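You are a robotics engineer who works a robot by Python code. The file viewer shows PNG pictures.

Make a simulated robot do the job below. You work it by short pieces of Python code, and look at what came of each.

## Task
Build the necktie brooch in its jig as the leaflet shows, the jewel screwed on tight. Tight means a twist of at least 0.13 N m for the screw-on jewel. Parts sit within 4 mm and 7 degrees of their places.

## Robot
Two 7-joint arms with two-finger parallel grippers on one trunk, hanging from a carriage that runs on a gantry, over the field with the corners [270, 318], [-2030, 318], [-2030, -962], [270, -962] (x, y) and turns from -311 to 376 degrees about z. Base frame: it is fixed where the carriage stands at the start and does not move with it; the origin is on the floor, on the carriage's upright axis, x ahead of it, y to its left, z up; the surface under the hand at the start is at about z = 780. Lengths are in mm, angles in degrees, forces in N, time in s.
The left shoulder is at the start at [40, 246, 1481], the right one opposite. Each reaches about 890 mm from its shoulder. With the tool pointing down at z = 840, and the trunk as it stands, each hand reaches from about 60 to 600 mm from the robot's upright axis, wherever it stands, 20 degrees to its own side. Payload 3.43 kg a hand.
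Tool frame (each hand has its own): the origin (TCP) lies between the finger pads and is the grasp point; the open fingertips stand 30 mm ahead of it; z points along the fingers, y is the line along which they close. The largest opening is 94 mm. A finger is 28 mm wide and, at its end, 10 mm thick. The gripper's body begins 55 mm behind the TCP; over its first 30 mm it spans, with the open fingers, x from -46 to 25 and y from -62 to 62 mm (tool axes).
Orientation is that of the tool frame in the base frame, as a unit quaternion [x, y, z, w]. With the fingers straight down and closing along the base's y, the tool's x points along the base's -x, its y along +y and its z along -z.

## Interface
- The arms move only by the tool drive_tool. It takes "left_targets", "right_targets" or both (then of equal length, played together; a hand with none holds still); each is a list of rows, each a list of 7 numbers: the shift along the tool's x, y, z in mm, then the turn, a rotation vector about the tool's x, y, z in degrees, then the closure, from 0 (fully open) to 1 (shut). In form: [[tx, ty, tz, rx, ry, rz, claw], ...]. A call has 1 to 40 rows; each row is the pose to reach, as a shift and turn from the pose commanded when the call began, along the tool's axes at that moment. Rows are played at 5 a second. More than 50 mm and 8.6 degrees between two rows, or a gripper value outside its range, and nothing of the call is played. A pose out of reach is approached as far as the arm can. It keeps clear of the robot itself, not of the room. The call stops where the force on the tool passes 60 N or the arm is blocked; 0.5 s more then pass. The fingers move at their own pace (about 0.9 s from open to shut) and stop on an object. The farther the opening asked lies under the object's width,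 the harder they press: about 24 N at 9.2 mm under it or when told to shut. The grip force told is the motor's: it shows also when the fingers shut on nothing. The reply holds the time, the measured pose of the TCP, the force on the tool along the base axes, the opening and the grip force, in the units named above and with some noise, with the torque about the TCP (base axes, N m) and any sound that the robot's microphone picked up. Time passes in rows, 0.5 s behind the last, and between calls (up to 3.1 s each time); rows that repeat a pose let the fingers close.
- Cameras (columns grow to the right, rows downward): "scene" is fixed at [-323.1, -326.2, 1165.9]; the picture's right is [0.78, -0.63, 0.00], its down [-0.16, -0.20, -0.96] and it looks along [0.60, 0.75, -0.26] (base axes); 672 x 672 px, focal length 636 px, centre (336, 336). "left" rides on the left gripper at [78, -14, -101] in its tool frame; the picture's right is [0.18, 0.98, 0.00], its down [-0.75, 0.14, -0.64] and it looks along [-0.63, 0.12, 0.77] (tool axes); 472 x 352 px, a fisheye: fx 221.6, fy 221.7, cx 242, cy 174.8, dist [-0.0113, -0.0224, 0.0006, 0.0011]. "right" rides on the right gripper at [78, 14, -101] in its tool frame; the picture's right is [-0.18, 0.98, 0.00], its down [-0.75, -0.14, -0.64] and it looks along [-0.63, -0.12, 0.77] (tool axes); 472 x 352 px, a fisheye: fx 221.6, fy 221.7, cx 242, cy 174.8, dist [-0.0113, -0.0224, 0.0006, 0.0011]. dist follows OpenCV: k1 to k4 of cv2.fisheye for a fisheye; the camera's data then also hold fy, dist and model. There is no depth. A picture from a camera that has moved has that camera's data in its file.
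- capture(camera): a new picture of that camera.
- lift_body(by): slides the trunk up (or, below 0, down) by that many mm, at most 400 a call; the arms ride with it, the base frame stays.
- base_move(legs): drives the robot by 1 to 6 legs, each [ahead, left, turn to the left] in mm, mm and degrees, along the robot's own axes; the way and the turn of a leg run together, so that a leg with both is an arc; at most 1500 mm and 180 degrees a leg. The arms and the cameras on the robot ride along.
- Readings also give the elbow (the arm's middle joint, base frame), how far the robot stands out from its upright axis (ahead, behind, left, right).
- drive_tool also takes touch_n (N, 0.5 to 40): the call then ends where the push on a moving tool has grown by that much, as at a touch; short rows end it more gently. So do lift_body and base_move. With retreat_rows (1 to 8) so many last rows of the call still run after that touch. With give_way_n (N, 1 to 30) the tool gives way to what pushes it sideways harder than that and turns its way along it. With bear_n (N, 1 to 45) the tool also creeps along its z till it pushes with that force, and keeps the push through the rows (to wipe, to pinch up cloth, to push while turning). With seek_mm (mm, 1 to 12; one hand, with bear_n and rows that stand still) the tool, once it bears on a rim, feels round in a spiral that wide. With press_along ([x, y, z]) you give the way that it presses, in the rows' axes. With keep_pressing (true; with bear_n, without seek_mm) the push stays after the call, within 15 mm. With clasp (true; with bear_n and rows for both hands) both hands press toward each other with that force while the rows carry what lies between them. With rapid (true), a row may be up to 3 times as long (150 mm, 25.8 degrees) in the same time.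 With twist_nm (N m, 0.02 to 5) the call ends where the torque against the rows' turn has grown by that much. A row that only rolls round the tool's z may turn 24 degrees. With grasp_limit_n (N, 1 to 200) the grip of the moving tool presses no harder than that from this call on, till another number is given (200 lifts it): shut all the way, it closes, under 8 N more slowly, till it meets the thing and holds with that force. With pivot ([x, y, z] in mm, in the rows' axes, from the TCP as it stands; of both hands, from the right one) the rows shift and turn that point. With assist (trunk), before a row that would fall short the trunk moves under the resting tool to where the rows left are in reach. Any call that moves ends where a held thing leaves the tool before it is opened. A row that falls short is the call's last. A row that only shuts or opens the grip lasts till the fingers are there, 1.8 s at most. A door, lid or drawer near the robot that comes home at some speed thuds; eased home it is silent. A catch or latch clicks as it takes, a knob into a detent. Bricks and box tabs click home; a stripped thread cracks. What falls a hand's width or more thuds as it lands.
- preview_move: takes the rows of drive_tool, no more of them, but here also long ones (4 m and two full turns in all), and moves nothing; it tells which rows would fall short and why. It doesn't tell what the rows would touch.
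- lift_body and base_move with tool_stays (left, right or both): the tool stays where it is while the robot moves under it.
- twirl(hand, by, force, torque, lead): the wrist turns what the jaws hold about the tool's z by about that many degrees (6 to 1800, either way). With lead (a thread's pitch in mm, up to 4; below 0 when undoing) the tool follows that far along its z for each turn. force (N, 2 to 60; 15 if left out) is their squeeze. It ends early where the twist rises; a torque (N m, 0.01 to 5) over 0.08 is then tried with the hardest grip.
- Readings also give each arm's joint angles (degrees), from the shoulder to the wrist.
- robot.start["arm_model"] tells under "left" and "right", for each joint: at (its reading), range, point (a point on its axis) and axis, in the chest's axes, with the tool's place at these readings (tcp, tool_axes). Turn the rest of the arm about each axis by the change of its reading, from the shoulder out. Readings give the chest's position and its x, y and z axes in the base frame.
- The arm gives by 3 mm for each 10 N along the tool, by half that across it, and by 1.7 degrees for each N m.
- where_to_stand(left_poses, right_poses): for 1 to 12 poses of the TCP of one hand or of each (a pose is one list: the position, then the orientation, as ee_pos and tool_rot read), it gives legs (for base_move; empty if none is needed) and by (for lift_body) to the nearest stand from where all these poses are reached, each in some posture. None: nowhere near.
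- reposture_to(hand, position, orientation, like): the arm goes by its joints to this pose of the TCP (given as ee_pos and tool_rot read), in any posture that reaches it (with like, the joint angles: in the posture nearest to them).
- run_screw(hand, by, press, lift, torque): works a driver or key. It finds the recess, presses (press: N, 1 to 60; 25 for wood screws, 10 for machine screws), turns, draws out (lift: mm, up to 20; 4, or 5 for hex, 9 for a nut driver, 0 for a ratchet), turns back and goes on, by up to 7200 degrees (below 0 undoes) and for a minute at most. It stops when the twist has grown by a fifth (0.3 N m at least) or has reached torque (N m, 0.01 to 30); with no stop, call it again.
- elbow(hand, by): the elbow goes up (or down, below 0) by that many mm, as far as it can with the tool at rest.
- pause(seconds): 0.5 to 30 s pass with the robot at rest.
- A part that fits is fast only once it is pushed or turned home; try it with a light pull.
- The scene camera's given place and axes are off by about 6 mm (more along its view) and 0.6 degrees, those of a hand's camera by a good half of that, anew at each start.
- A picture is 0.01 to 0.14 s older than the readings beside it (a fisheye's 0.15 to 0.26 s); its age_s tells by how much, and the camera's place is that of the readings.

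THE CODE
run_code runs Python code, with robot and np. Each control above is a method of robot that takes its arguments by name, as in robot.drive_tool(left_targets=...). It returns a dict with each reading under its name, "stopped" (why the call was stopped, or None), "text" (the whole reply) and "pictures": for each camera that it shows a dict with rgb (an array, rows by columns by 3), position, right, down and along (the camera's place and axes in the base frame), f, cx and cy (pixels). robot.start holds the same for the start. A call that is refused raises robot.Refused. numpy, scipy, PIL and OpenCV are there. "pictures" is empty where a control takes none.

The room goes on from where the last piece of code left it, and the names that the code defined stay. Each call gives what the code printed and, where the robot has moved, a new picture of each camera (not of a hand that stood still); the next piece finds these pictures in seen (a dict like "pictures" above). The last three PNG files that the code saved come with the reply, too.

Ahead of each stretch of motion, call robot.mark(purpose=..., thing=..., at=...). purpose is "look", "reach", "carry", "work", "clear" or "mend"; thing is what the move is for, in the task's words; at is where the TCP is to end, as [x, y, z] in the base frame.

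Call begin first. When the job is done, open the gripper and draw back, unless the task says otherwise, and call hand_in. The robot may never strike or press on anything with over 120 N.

Request:
begin()

```text
The code runs in /workdir/runs/start0.
clock: 0.0
left_ee_pos: [132.6, 524.5, 1031.0]
left_tool_rot: [0.0, 1.0, 0.0, 0.0]
left_ft_force: [-0.1, -0.3, -1.0]
left_torque: [-0.01, 0.0, -0.01]
left_opening: 94.2
left_grasp_force: 0.1
left_joint angles: [-21.8, 113.8, -56.8, 122.5, -9.0, -10.0, 104.5]
left_elbow: [98.4, 568.1, 1579.7]
right_ee_pos: [387.4, 56.8, 1072.9]
right_tool_rot: [0.001, 1.0, 0.0, 0.0]
right_ft_force: [-0.6, -0.1, 0.6]
right_torque: [0.02, 0.0, 0.0]
right_opening: 94.1
right_grasp_force: 0.0
right_joint angles: [12.5, -7.6, -43.6, 97.1, 8.8, -111.6, 35.9]
right_elbow: [133.7, -180.9, 1157.3]
trunk travel left (down, up): [-714.0, 67.0]
robot x, y, heading: [2.5, 0.1, -0.0]
stands out: [442.0, 94.0, 635.0, 311.0]
chest position: [0.2, -0.3, 1479.7]
chest axes: [[1.0, 0.0, 0.0], [0.0, 1.0, 0.0], [0.0, 0.0, 1.0]]
at 0 s; pictures: scene, right, left
```

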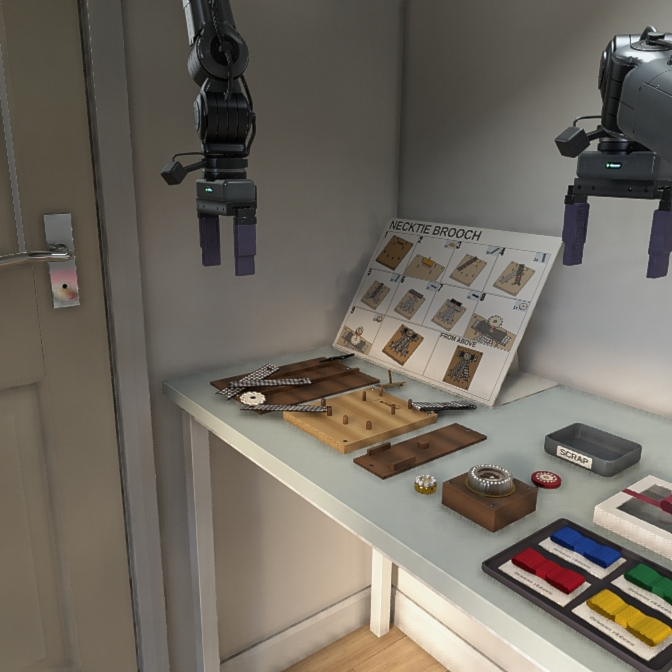

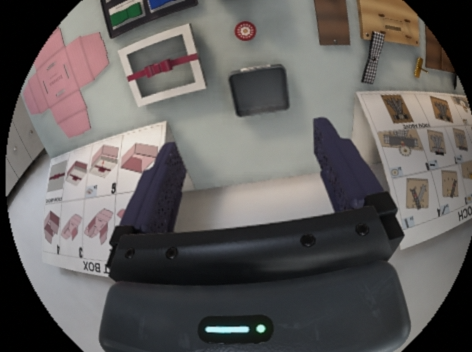

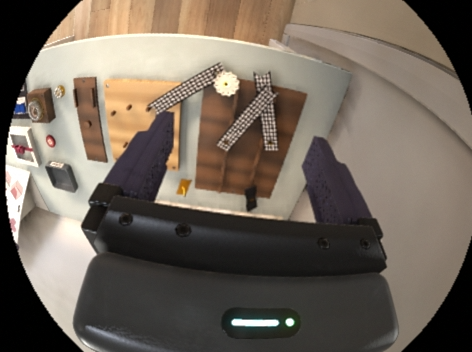

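```python
from PIL import Image
import cv2, json
P=robot.start['pictures']
print(robot.start.keys())
for k,v in P.items():
    print(k,{a:b for a,b in v.items() if a!='rgb'}, v['rgb'].shape)
print(robot.start['arm_model'])
def crop(img,box,s,name):
    if isinstance(img,dict): img=img['rgb']
    im=Image.fromarray(np.asarray(img).astype(np.uint8)).crop(box); im=im.resize((int(im.width*s),int(im.height*s)),Image.LANCZOS); im.save(name)
crop(P['scene'],(325,205,570,415),5,'a.png')
crop(P['scene'],(195,335,505,495),5,'b.png')
crop(P['left'],(60,40,340,230),5,'c.png')
```

```text
dict_keys(['stopped', 'text', 'clock', 'left_ee_pos', 'left_tool_rot', 'left_ft_force', 'left_torque', 'left_opening', 'left_grasp_force', 'left_joint angles', 'left_elbow', 'right_ee_pos', 'right_tool_rot', 'right_ft_force', 'right_torque', 'right_opening', 'right_grasp_force', 'right_joint angles', 'right_elbow', 'trunk travel left (down, up)', 'robot x, y, heading', 'stands out', 'chest position', 'chest axes', 'pictures', 'arm_model'])
scene {'position': array([-323.1, -326.2, 1165.9]), 'right': array([ 0.7806, -0.6251,  0.    ]), 'down': array([-0.1639, -0.2047, -0.965 ]), 'along': array([ 0.6032,  0.7532, -0.2623]), 'f': 636.2, 'cx': 336.0, 'cy': 336.0, 'age_s': 0.019} (672, 672, 3)
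right {'position': array([ 310.2,   73.1, 1172.8]), 'right': array([ 1.831e-01,  9.831e-01, -7.000e-04]), 'down': array([ 0.754 , -0.14  ,  0.6417]), 'along': array([ 0.6308, -0.1181, -0.7669]), 'f': 221.6, 'cx': 242.0, 'cy': 174.8, 'fy': 221.7, 'dist': array([-0.0113, -0.0224,  0.0006,  0.0011]), 'model': 'fisheye', 'age_s': 0.245} (352, 472, 3)
left {'position': array([  55.9,  510.8, 1131.3]), 'right': array([-0.1827,  0.9832, -0.0019]), 'down': array([0.753 , 0.1411, 0.6427]), 'along': array([ 0.6321,  0.116 , -0.7661]), 'f': 221.6, 'cx': 242.0, 'cy': 174.8, 'fy': 221.7, 'dist': array([-0.0113, -0.0224,  0.0006,  0.0011]), 'model': 'fisheye', 'age_s': 0.176} (352, 472, 3)
{'left': {'at': [-21.81, 113.81, -56.81, 122.46, -9.01, -10.0, 104.49], 'range': [[-66.0, 170.0], [-23.0, 147.0], [-147.0, 147.0], [2.0, 144.0], [-84.0, 84.0], [-115.0, 115.0], [-172.0, 172.0]], 'point': [[40.0, 173.2, 0.0], [40.0, 246.2, 0.0], [55.2, 339.2, 38.1], [97.8, 566.7, 98.4], [136.2, 538.2, -182.3], [132.8, 525.1, -259.3], [132.8, 525.0, -314.3]], 'axis': [[0.0, -1.0, 0.0], [0.9284, 0.0, -0.3715], [-0.15, -0.9149, -0.3749], [-0.963, 0.221, -0.154], [-0.2467, -0.9533, 0.1743], [-0.9681, 0.2505, 0.0001], [0.0003, 0.0006, 1.0]], 'slides': [False, False, False, False, False, False, False], 'tcp': [132.7, 524.9, -449.3], 'tool_axes': [[-1.0, 0.0003, 0.0003], [0.0003, 1.0, -0.0006], [-0.0003, -0.0006, -1.0]]}, 'right': {'at': [12.52, -7.6, -43.63, 97.08, 8.78, -111.57, 35.89], 'range': [[-66.0, 170.0], [-23.0, 147.0], [-147.0, 147.0], [2.0, 144.0], [-84.0, 84.0], [-115.0, 115.0], [-172.0, 172.0]], 'point': [[40.0, -173.2, 0.0], [40.0, -246.2, 0.0], [61.8, -232.7, -98.3], [134.3, -180.0, -320.1], [329.0, 14.3, -246.4], [387.9, 56.9, -217.6], [387.9, 56.9, -272.6]], 'axis': [[0.0, -1.0, 0.0], [-0.9762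, 0.0, -0.2168], [0.2149, 0.1323, -0.9676], [0.6944, -0.7174, 0.0561], [0.2979, 0.2155, -0.93], [0.5862, -0.8102, 0.0], [0.0, 0.0, -1.0]], 'slides': [False, False, False, False, False, False, False], 'tcp': [387.9, 56.9, -407.6], 'tool_axes': [[-1.0, 0.0, 0.0], [0.0, 1.0, 0.0], [0.0, 0.0, -1.0]]}}
at 0 s; pictures: a.png, b.png, c.png
```

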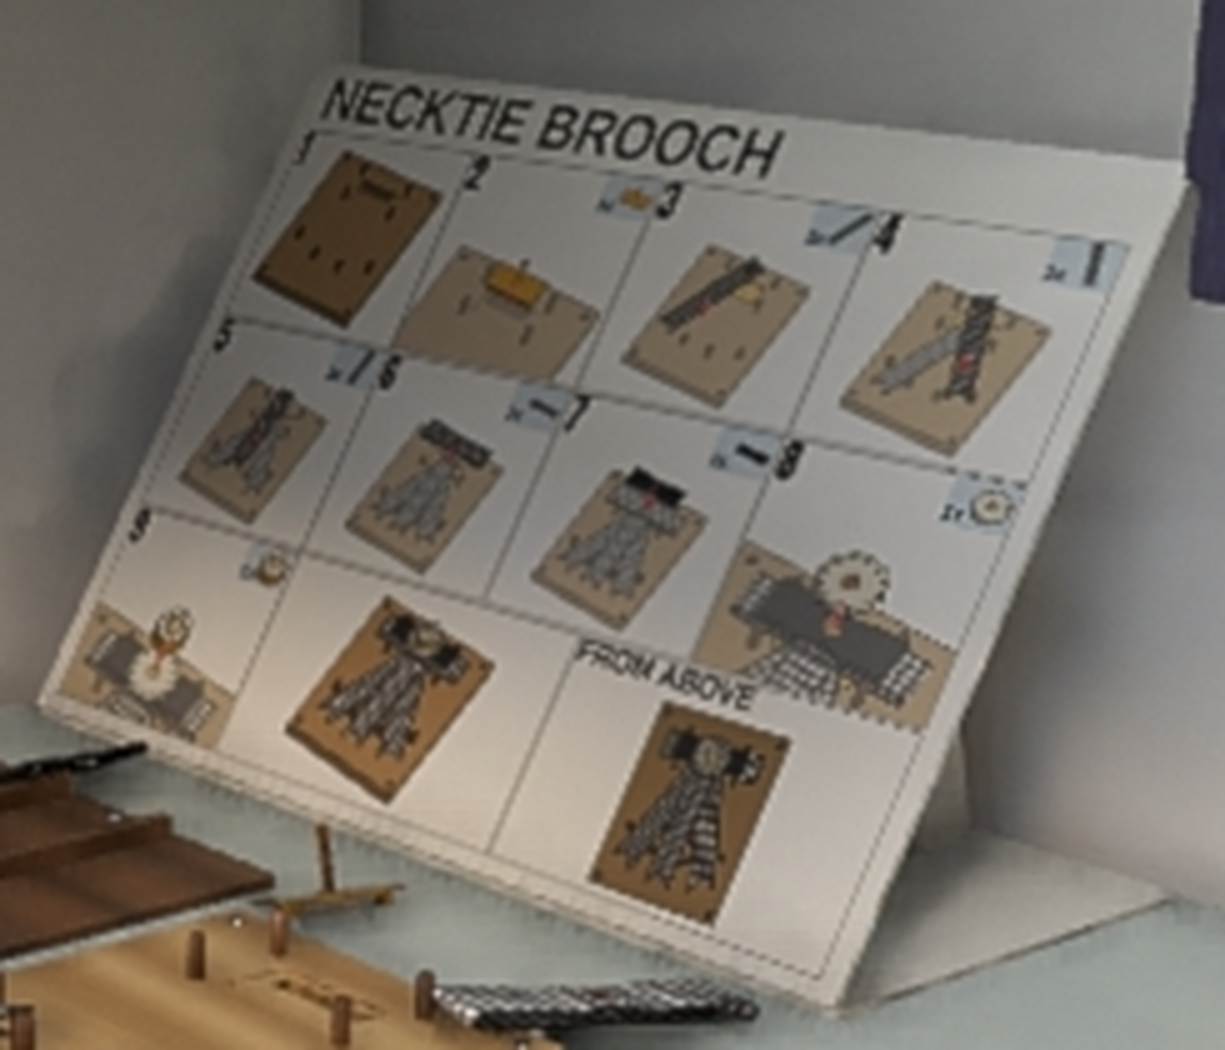

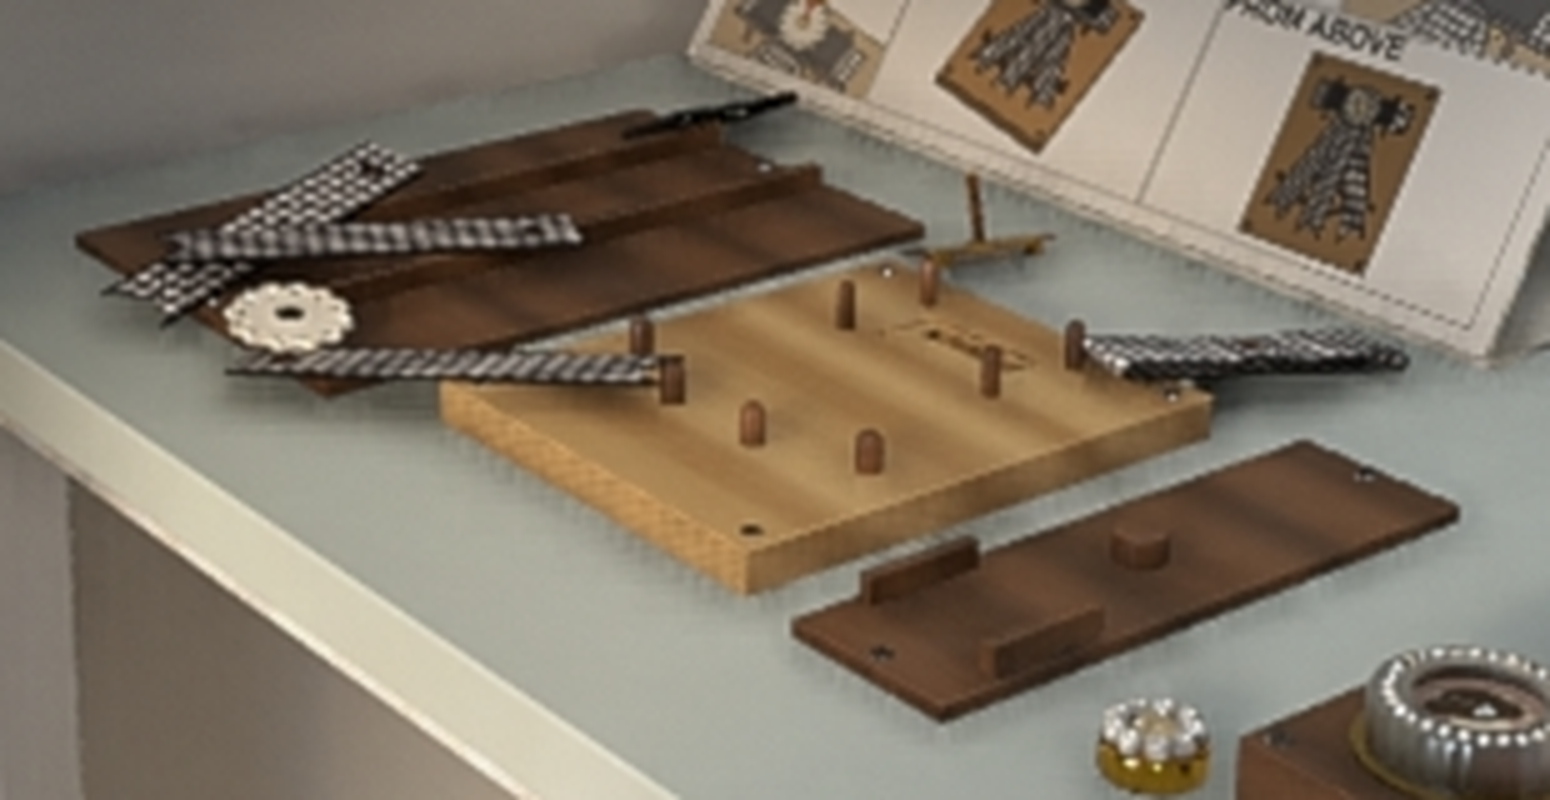

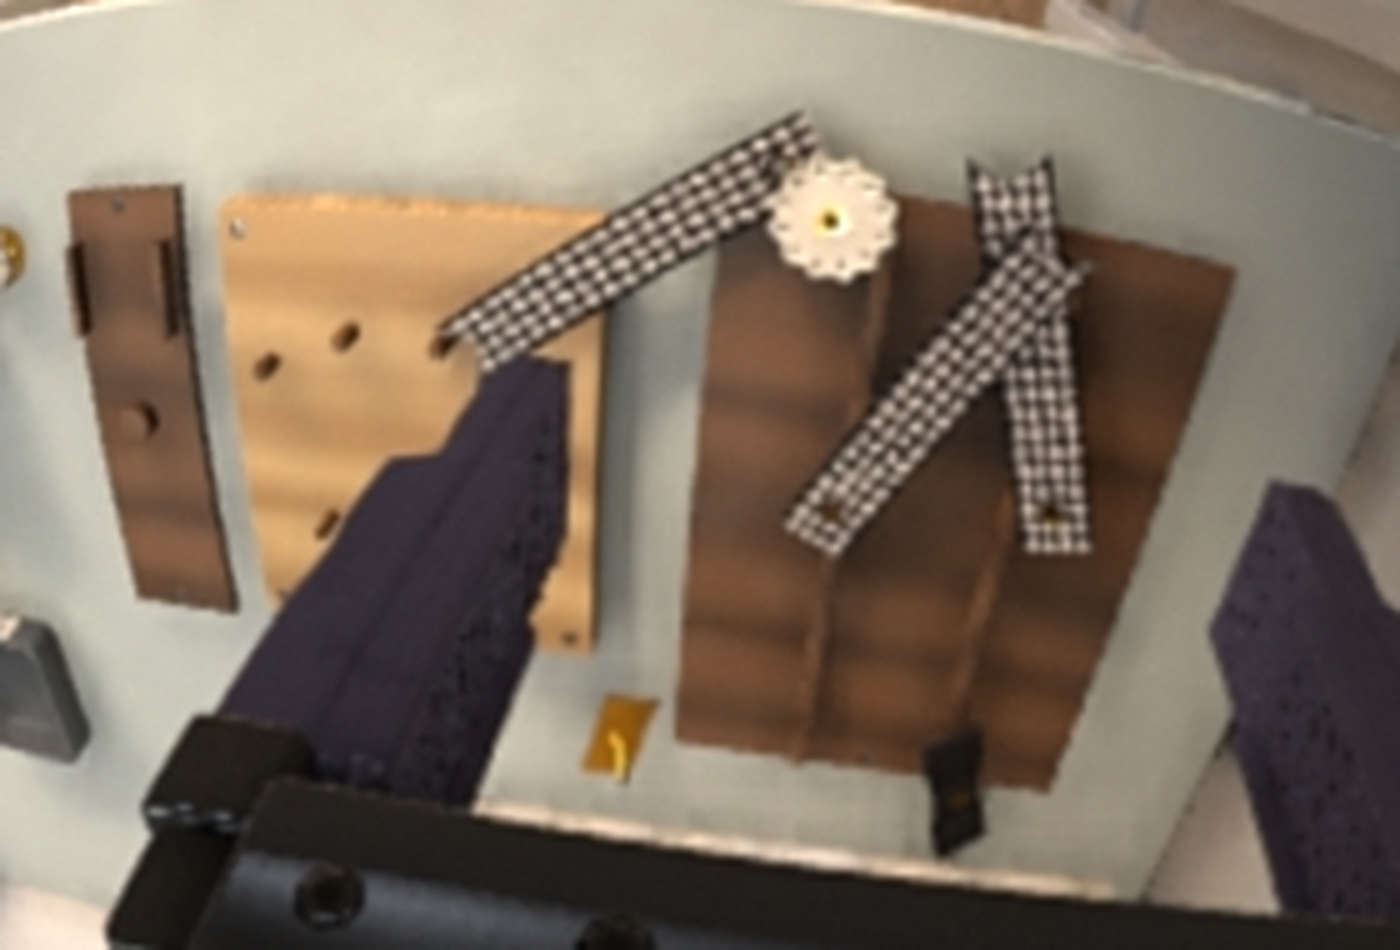

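```python
def cap(cam,n=6):
    ims=[]
    for i in range(n):
        r=robot.capture(camera=cam); p=r['pictures'][cam]; ims.append(p['rgb'].astype(np.float32))
    p=dict(p); p['rgb']=np.clip(np.mean(ims,0),0,255).astype(np.uint8); p['f32']=np.mean(ims,0); p['r']={k:v for k,v in r.items() if k!='pictures'}
    return p
S0=cap('scene',10); L0=cap('left',8); R0=cap('right',8)
print(S0['r']['text'])
src=np.float32([[391,218],[562.5,237],[492.5,406],[332.5,345.5]])
W,H=1600,1200
M=cv2.getPerspectiveTransform(src,np.float32([[0,0],[W,0],[W,H],[0,H]]))
im=cv2.warpPerspective(S0['rgb'],M,(W,H),flags=cv2.INTER_CUBIC)
Image.fromarray(np.clip(im*1.35,0,255).astype(np.uint8)).save('a.png')
crop(R0,(300,0,472,260),5,'b.png')
crop(S0,(400,420,672,560),5,'c.png')
```

```text
taken
at 0 s; pictures: a.png, b.png, c.png
```

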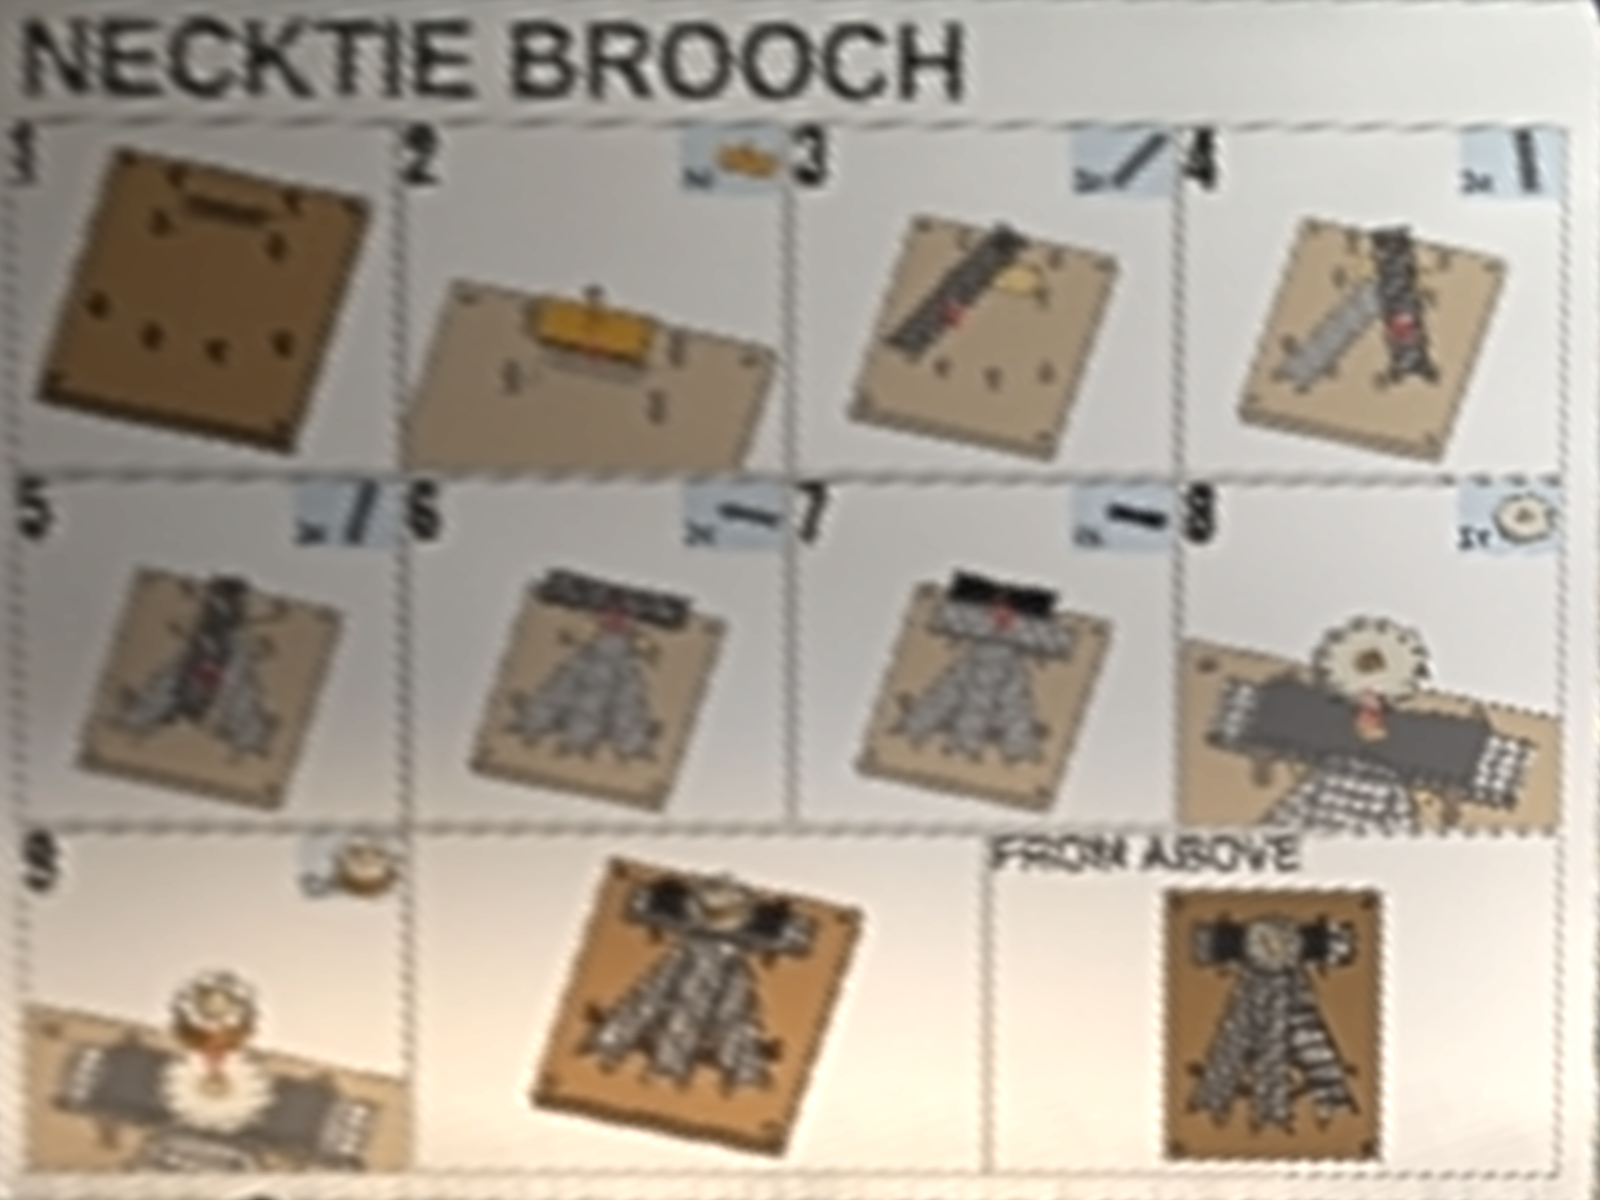

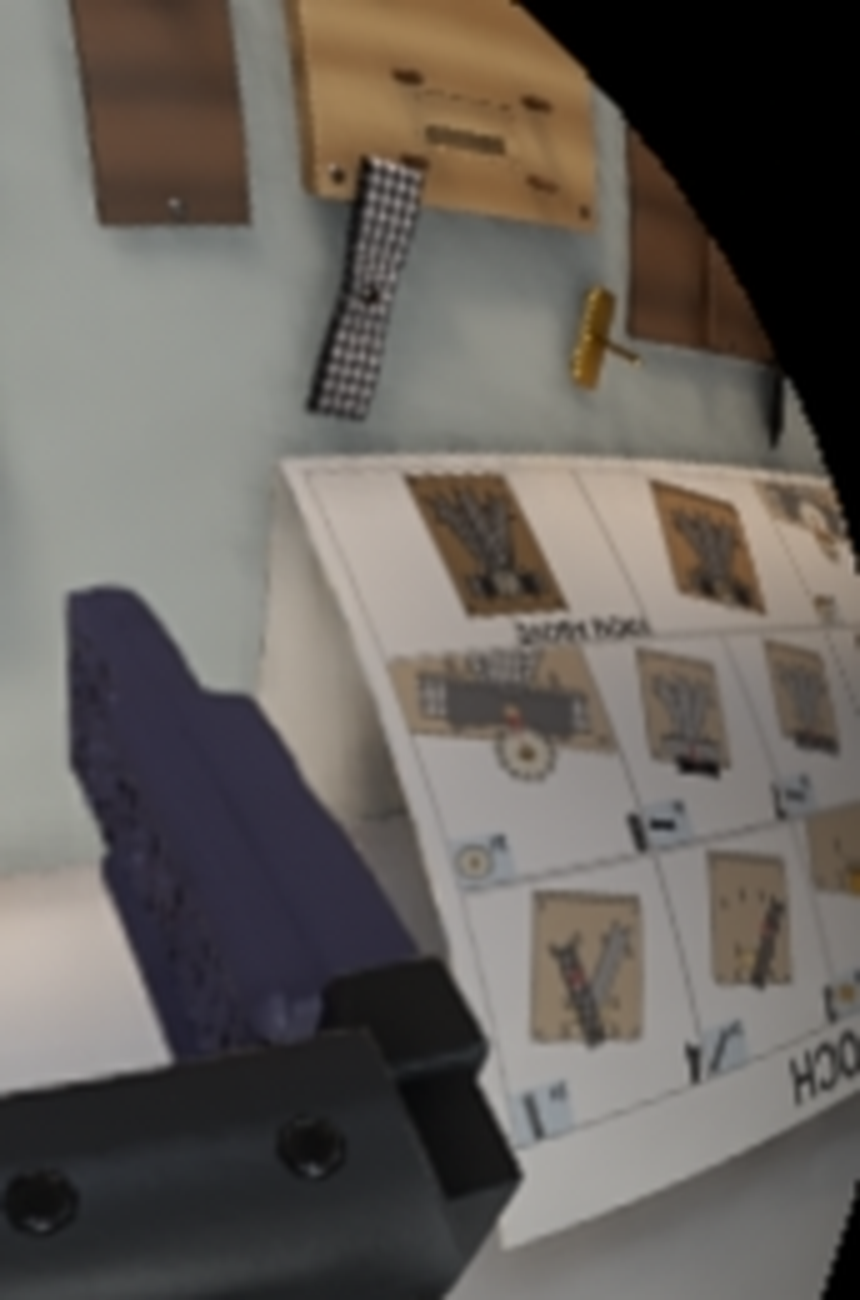

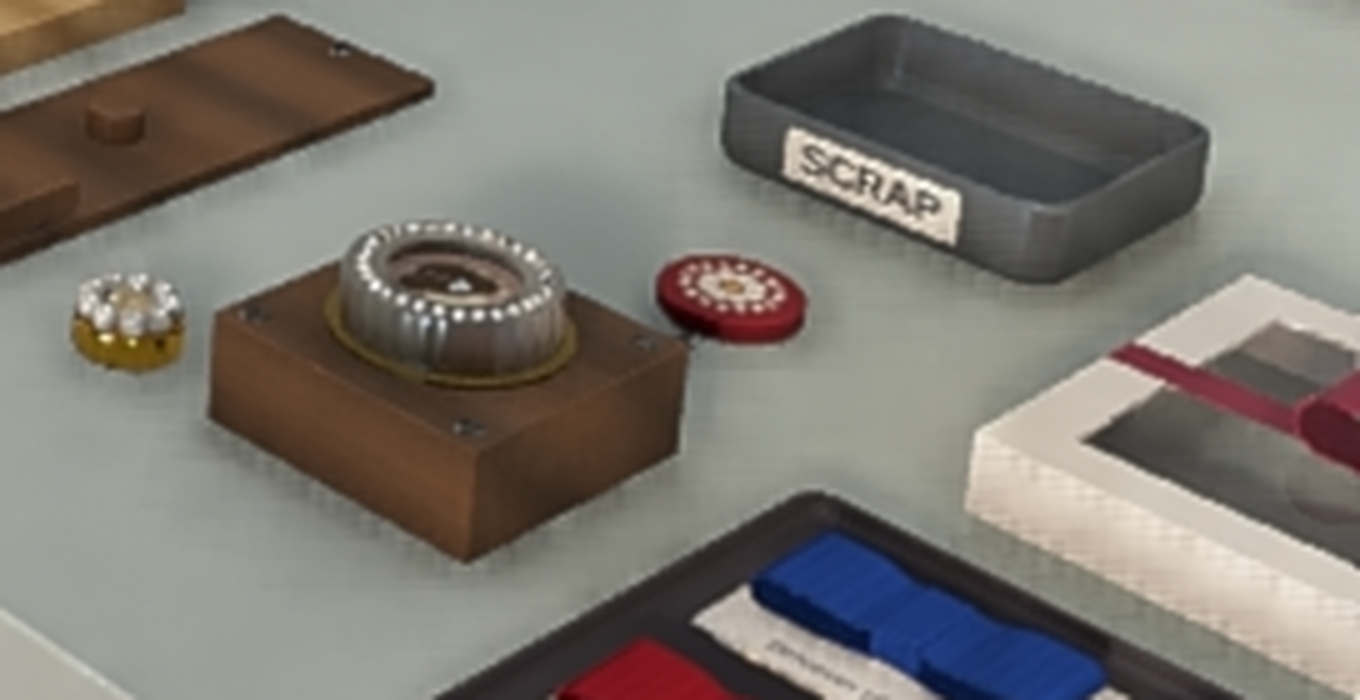

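```python
from scipy.spatial.transform import Rotation as Rot, Slerp
from scipy.optimize import least_squares
def proj(p,X):
    X=np.asarray(X,float); d=X-p['position']
    x=d@p['right']; y=d@p['down']; z=d@p['along']
    if p.get('model')=='fisheye':
        r=np.hypot(x,y); th=np.arctan2(r,z); k=p['dist']
        td=th*(1+k[0]*th**2+k[1]*th**4+k[2]*th**6+k[3]*th**8); s=td/np.maximum(r,1e-9)
        return np.stack([p['cx']+p['f']*x*s,p['cy']+p['fy']*y*s],-1)
    return np.stack([p['cx']+p['f']*x/z,p['cy']+p['f']*y/z],-1)
def ray(p,uv):
    u,v=uv
    if p.get('model')=='fisheye':
        a=(u-p['cx'])/p['f']; b=(v-p['cy'])/p['fy']; td=np.hypot(a,b); th=td; k=p['dist']
        for i in range(30):
            th-= (th*(1+k[0]*th**2+k[1]*th**4+k[2]*th**6+k[3]*th**8)-td)/(1+3*k[0]*th**2+5*k[1]*th**4+7*k[2]*th**6+9*k[3]*th**8)
        s=np.sin(th)/max(td,1e-9); d=a*s*p['right']+b*s*p['down']+np.cos(th)*p['along']
    else: d=(u-p['cx'])/p['f']*p['right']+(v-p['cy'])/p['f']*p['down']+p['along']
    return d/np.linalg.norm(d)
def onz(p,uv,z):
    d=ray(p,uv); return p['position']+d*(z-p['position'][2])/d[2]
def tri(*obs):
    A=np.zeros((3,3)); b=np.zeros(3)
    for p,uv in obs:
        d=ray(p,uv); M=np.eye(3)-np.outer(d,d); A+=M; b+=M@p['position']
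    X=np.linalg.solve(A,b)
    return X.round(1),[ (proj(p,X)-uv).round(1).tolist() for p,uv in obs]
def ortho(p,z,xr,yr,s,name=None,grid=20,gain=1.0,gamma=1.0):
    # top view, +x up, +y left
    xs=xr[1]-np.arange(int((xr[1]-xr[0])*s))/s; ys=yr[1]-np.arange(int((yr[1]-yr[0])*s))/s
    Xg,Yg=np.meshgrid(xs,ys,indexing='ij'); Z=z(Xg,Yg) if callable(z) else np.full_like(Xg,z)
    uv=proj(p,np.stack([Xg,Yg,Z],-1)).astype(np.float32)
    im=cv2.remap(p['rgb'],uv[...,0],uv[...,1],cv2.INTER_CUBIC)
    im=np.ascontiguousarray(np.clip(255*(im/255.*gain)**gamma,0,255).astype(np.uint8))
    if grid:
        ov=im.copy()
        for x in range(int(np.ceil(xr[0]/grid))*grid,int(xr[1]),grid):
            r=int(round((xr[1]-x)*s)); cv2.line(ov,(0,r),(im.shape[1],r),(0,255,255),1)
        for y in range(int(np.ceil(yr[0]/grid))*grid,int(yr[1]),grid):
            c=int(round((yr[1]-y)*s)); cv2.line(ov,(c,0),(c,im.shape[0]),(0,255,255),1)
        im=cv2.addWeighted(ov,0.3,im,0.7,0)
        for x in range(int(np.ceil(xr[0]/grid))*grid,int(xr[1]),grid):
            cv2.putText(im,str(x),(2,int((xr[1]-x)*s)-2),0,0.42,(255,0,0),1)
        for y in range(int(np.ceil(yr[0]/grid))*grid,int(yr[1]),grid):
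            cv2.putText(im,str(y),(int((yr[1]-y)*s)+2,12),0,0.42,(255,0,0),1)
    if name: Image.fromarray(im).save(name)
    return im
ortho(L0,790,(20,420),(100,680),2.6,'a.png')
ortho(S0,790,(20,420),(100,680),2.6,'b.png')
ortho(R0,790,(20,420),(0,580),2.6,'c.png')
```

```text
at 0 s; pictures: a.png, b.png, c.png
```

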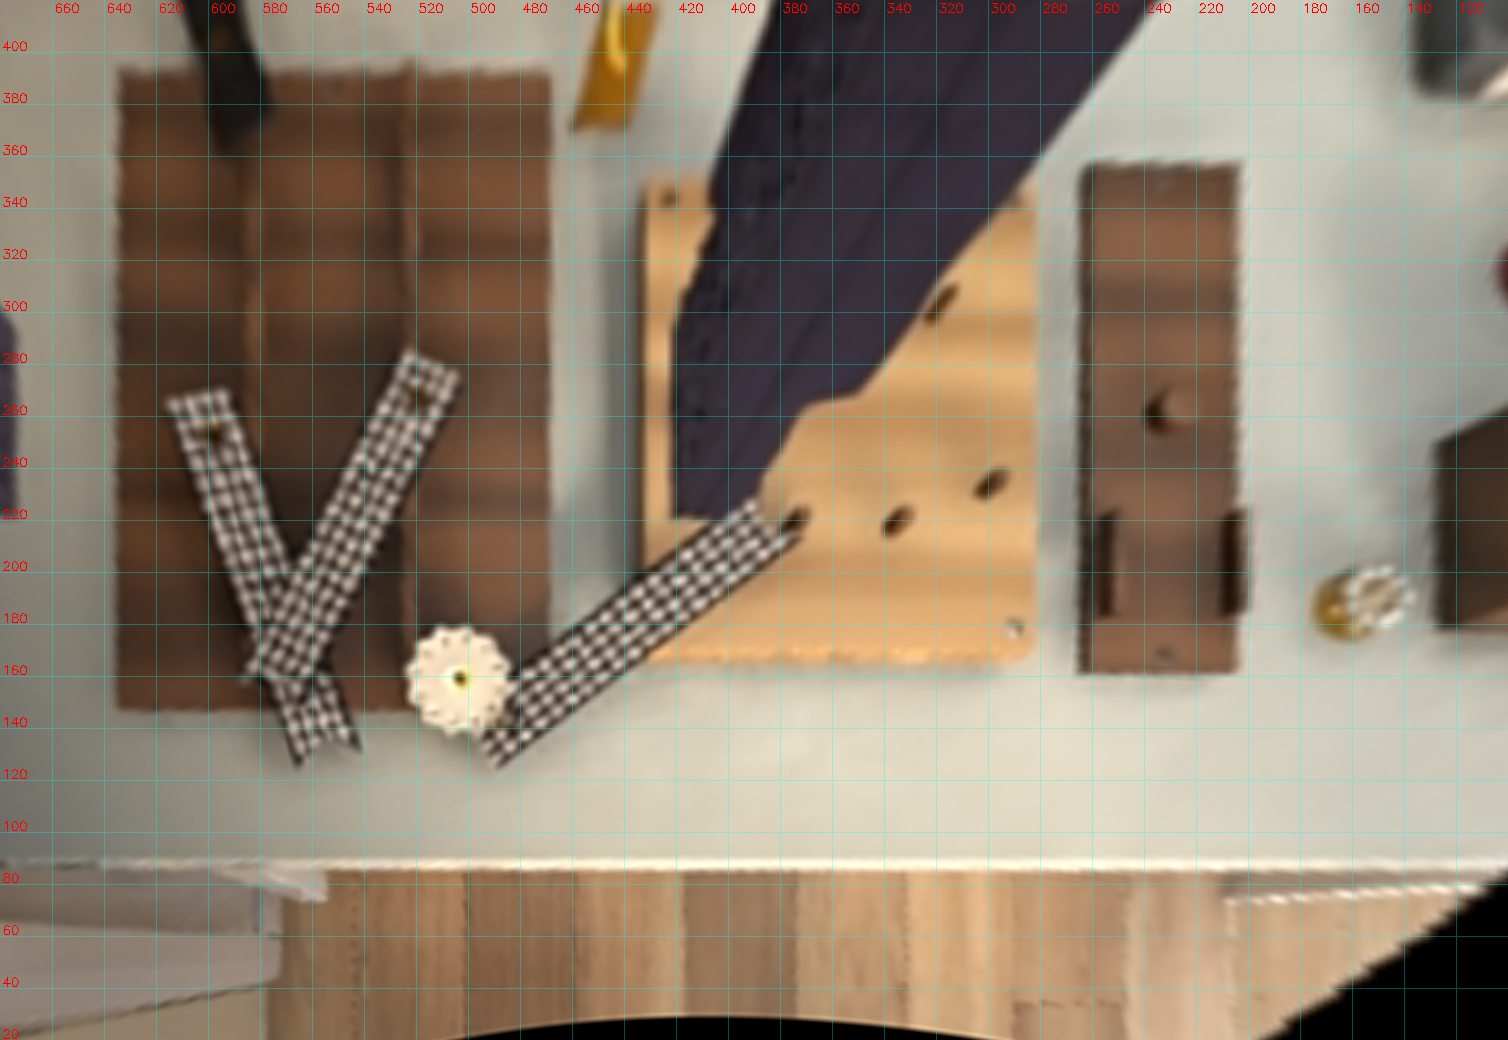

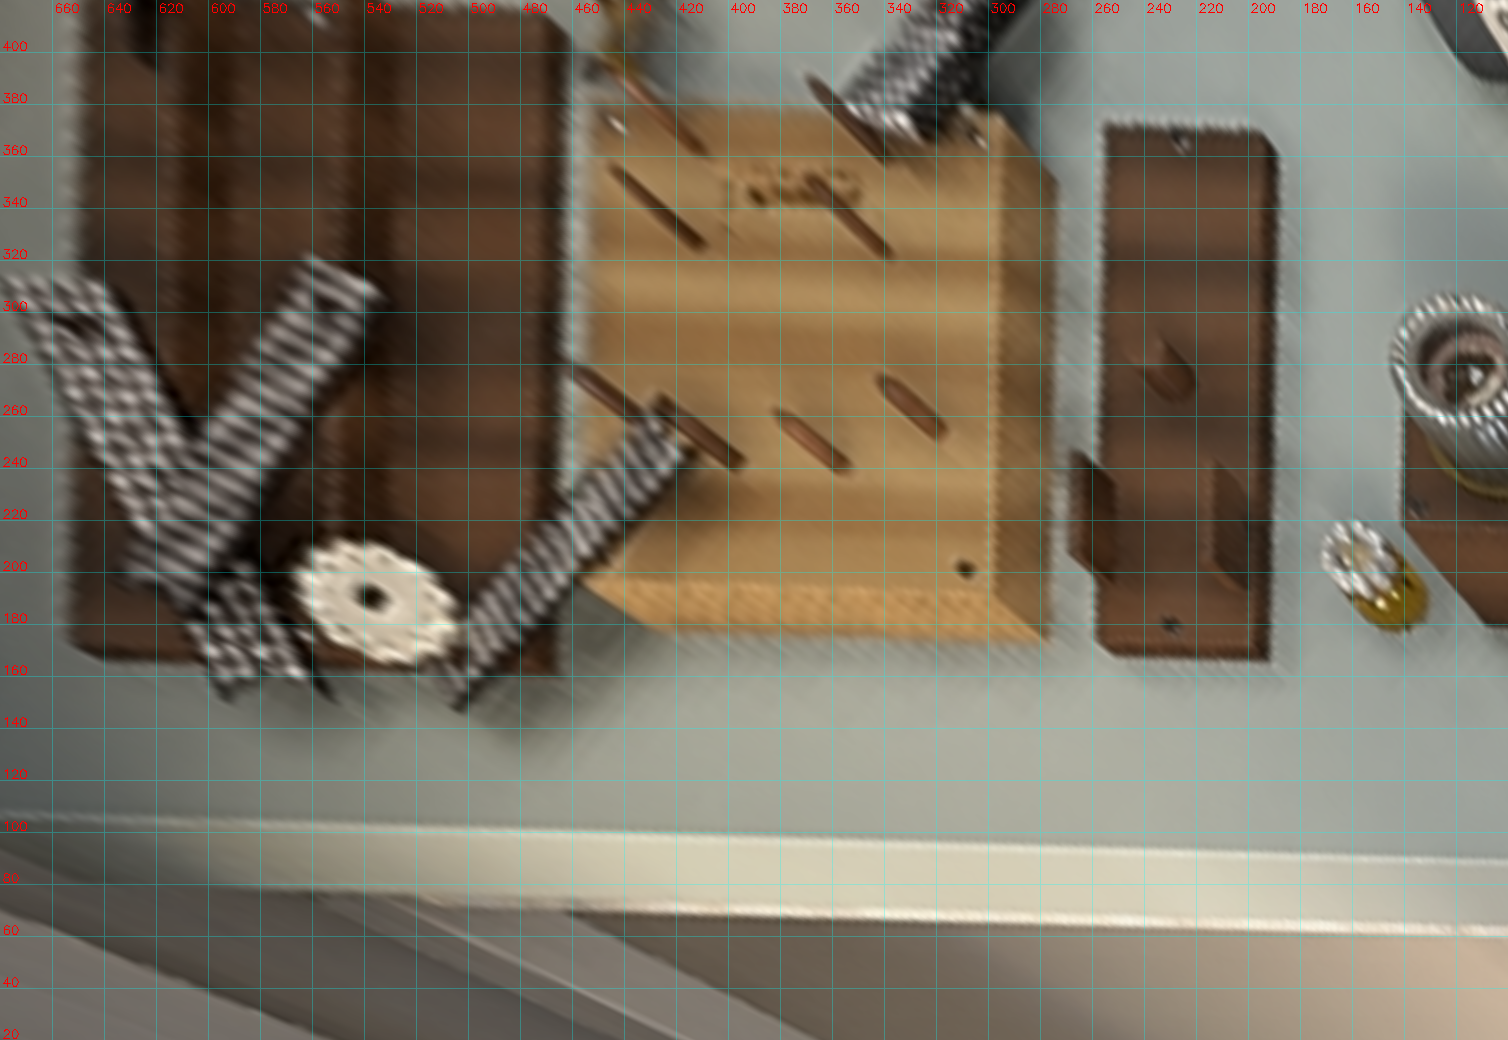

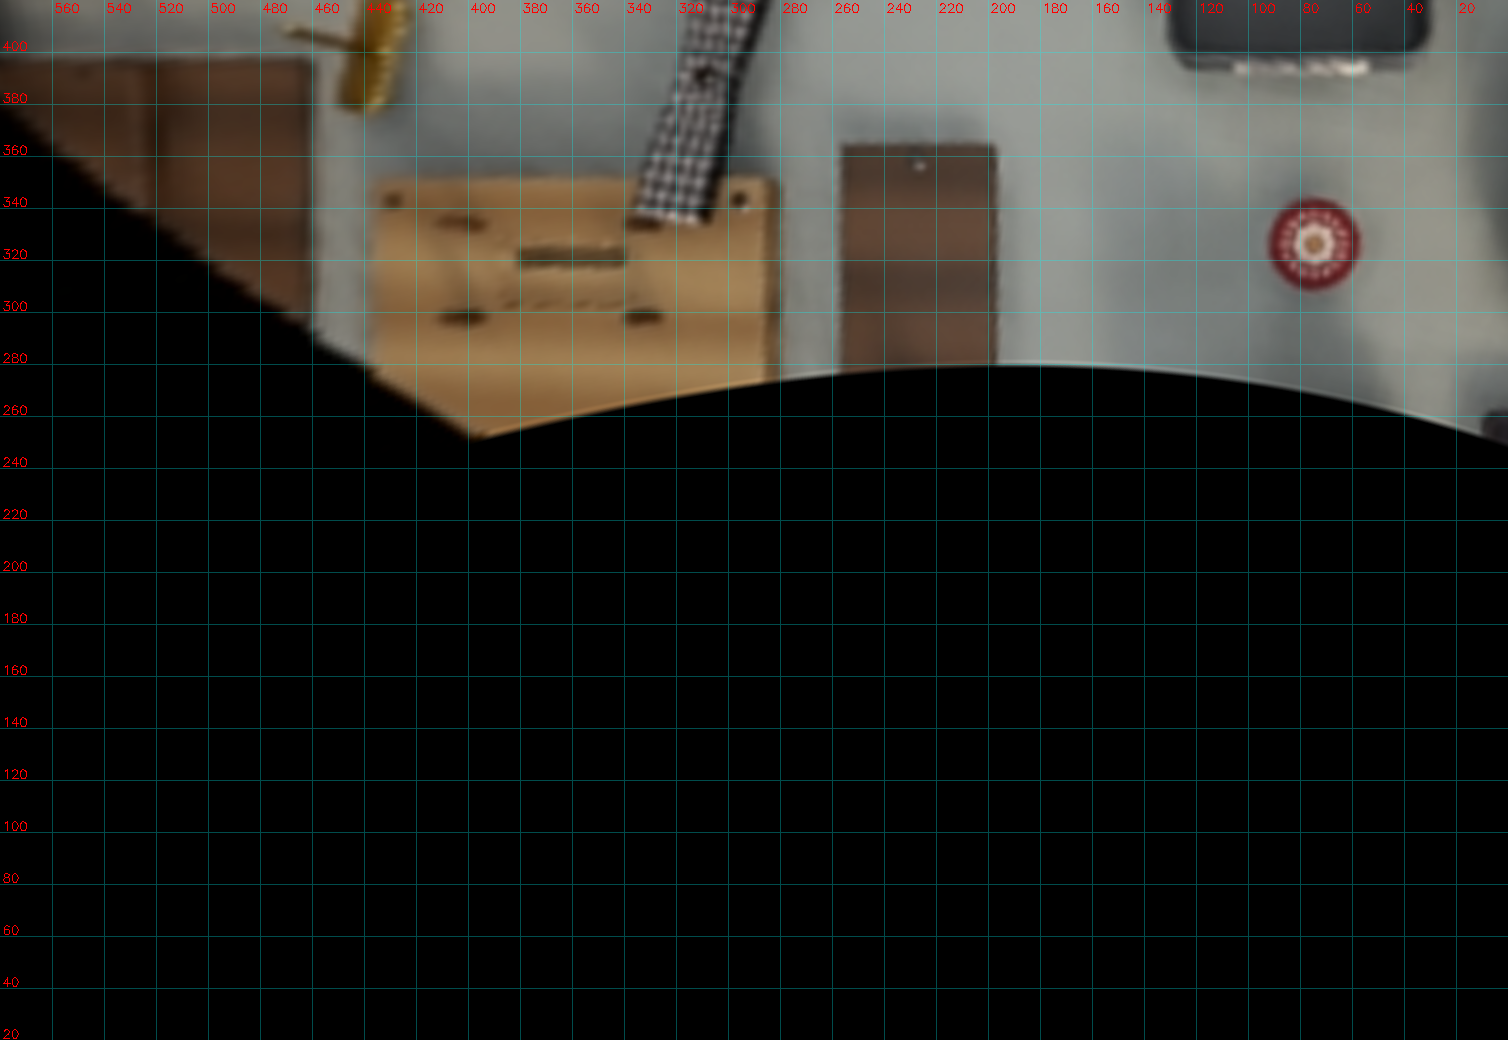

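```python
def zoom(p,box,s,name=None,step=10,gain=1.0,gamma=1.0,pts=None):
    img=p['rgb'] if isinstance(p,dict) else p
    x0,y0,x1,y1=box
    W=int((x1-x0)*s);H=int((y1-y0)*s)
    U,V=np.meshgrid(x0+np.arange(W)/s,y0+np.arange(H)/s)
    im=cv2.remap(img,U.astype(np.float32),V.astype(np.float32),cv2.INTER_CUBIC)
    im=np.ascontiguousarray(np.clip(255*(im/255.*gain)**gamma,0,255).astype(np.uint8))
    if step:
        for u in range(int(np.ceil(x0/step))*step,int(x1),step):
            c=int(round((u-x0)*s)); cv2.line(im,(c,0),(c,8),(255,0,0),1); cv2.putText(im,str(u),(c+2,18),0,0.42,(255,0,0),1)
        for v in range(int(np.ceil(y0/step))*step,int(y1),step):
            r=int(round((v-y0)*s)); cv2.line(im,(0,r),(8,r),(255,0,0),1); cv2.putText(im,str(v),(10,r+4),0,0.42,(255,0,0),1)
    if pts is not None:
        for q in np.reshape(pts,(-1,2)):
            cv2.circle(im,(int(round((q[0]-x0)*s)),int(round((q[1]-y0)*s))),2,(0,255,0),-1)
    if name: Image.fromarray(im).save(name)
    return im
a=ortho(L0,783,(300,520),(240,700),3);b=ortho(R0,783,(300,520),(240,700),3)
Image.fromarray(np.vstack([a,b])).save('a.png')
zoom(S0,(300,340,490,480),8,'b.png')
zoom(S0,(200,345,360,445),10,'c.png')
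```

```text
at 0 s; pictures: a.png, b.png, c.png
```

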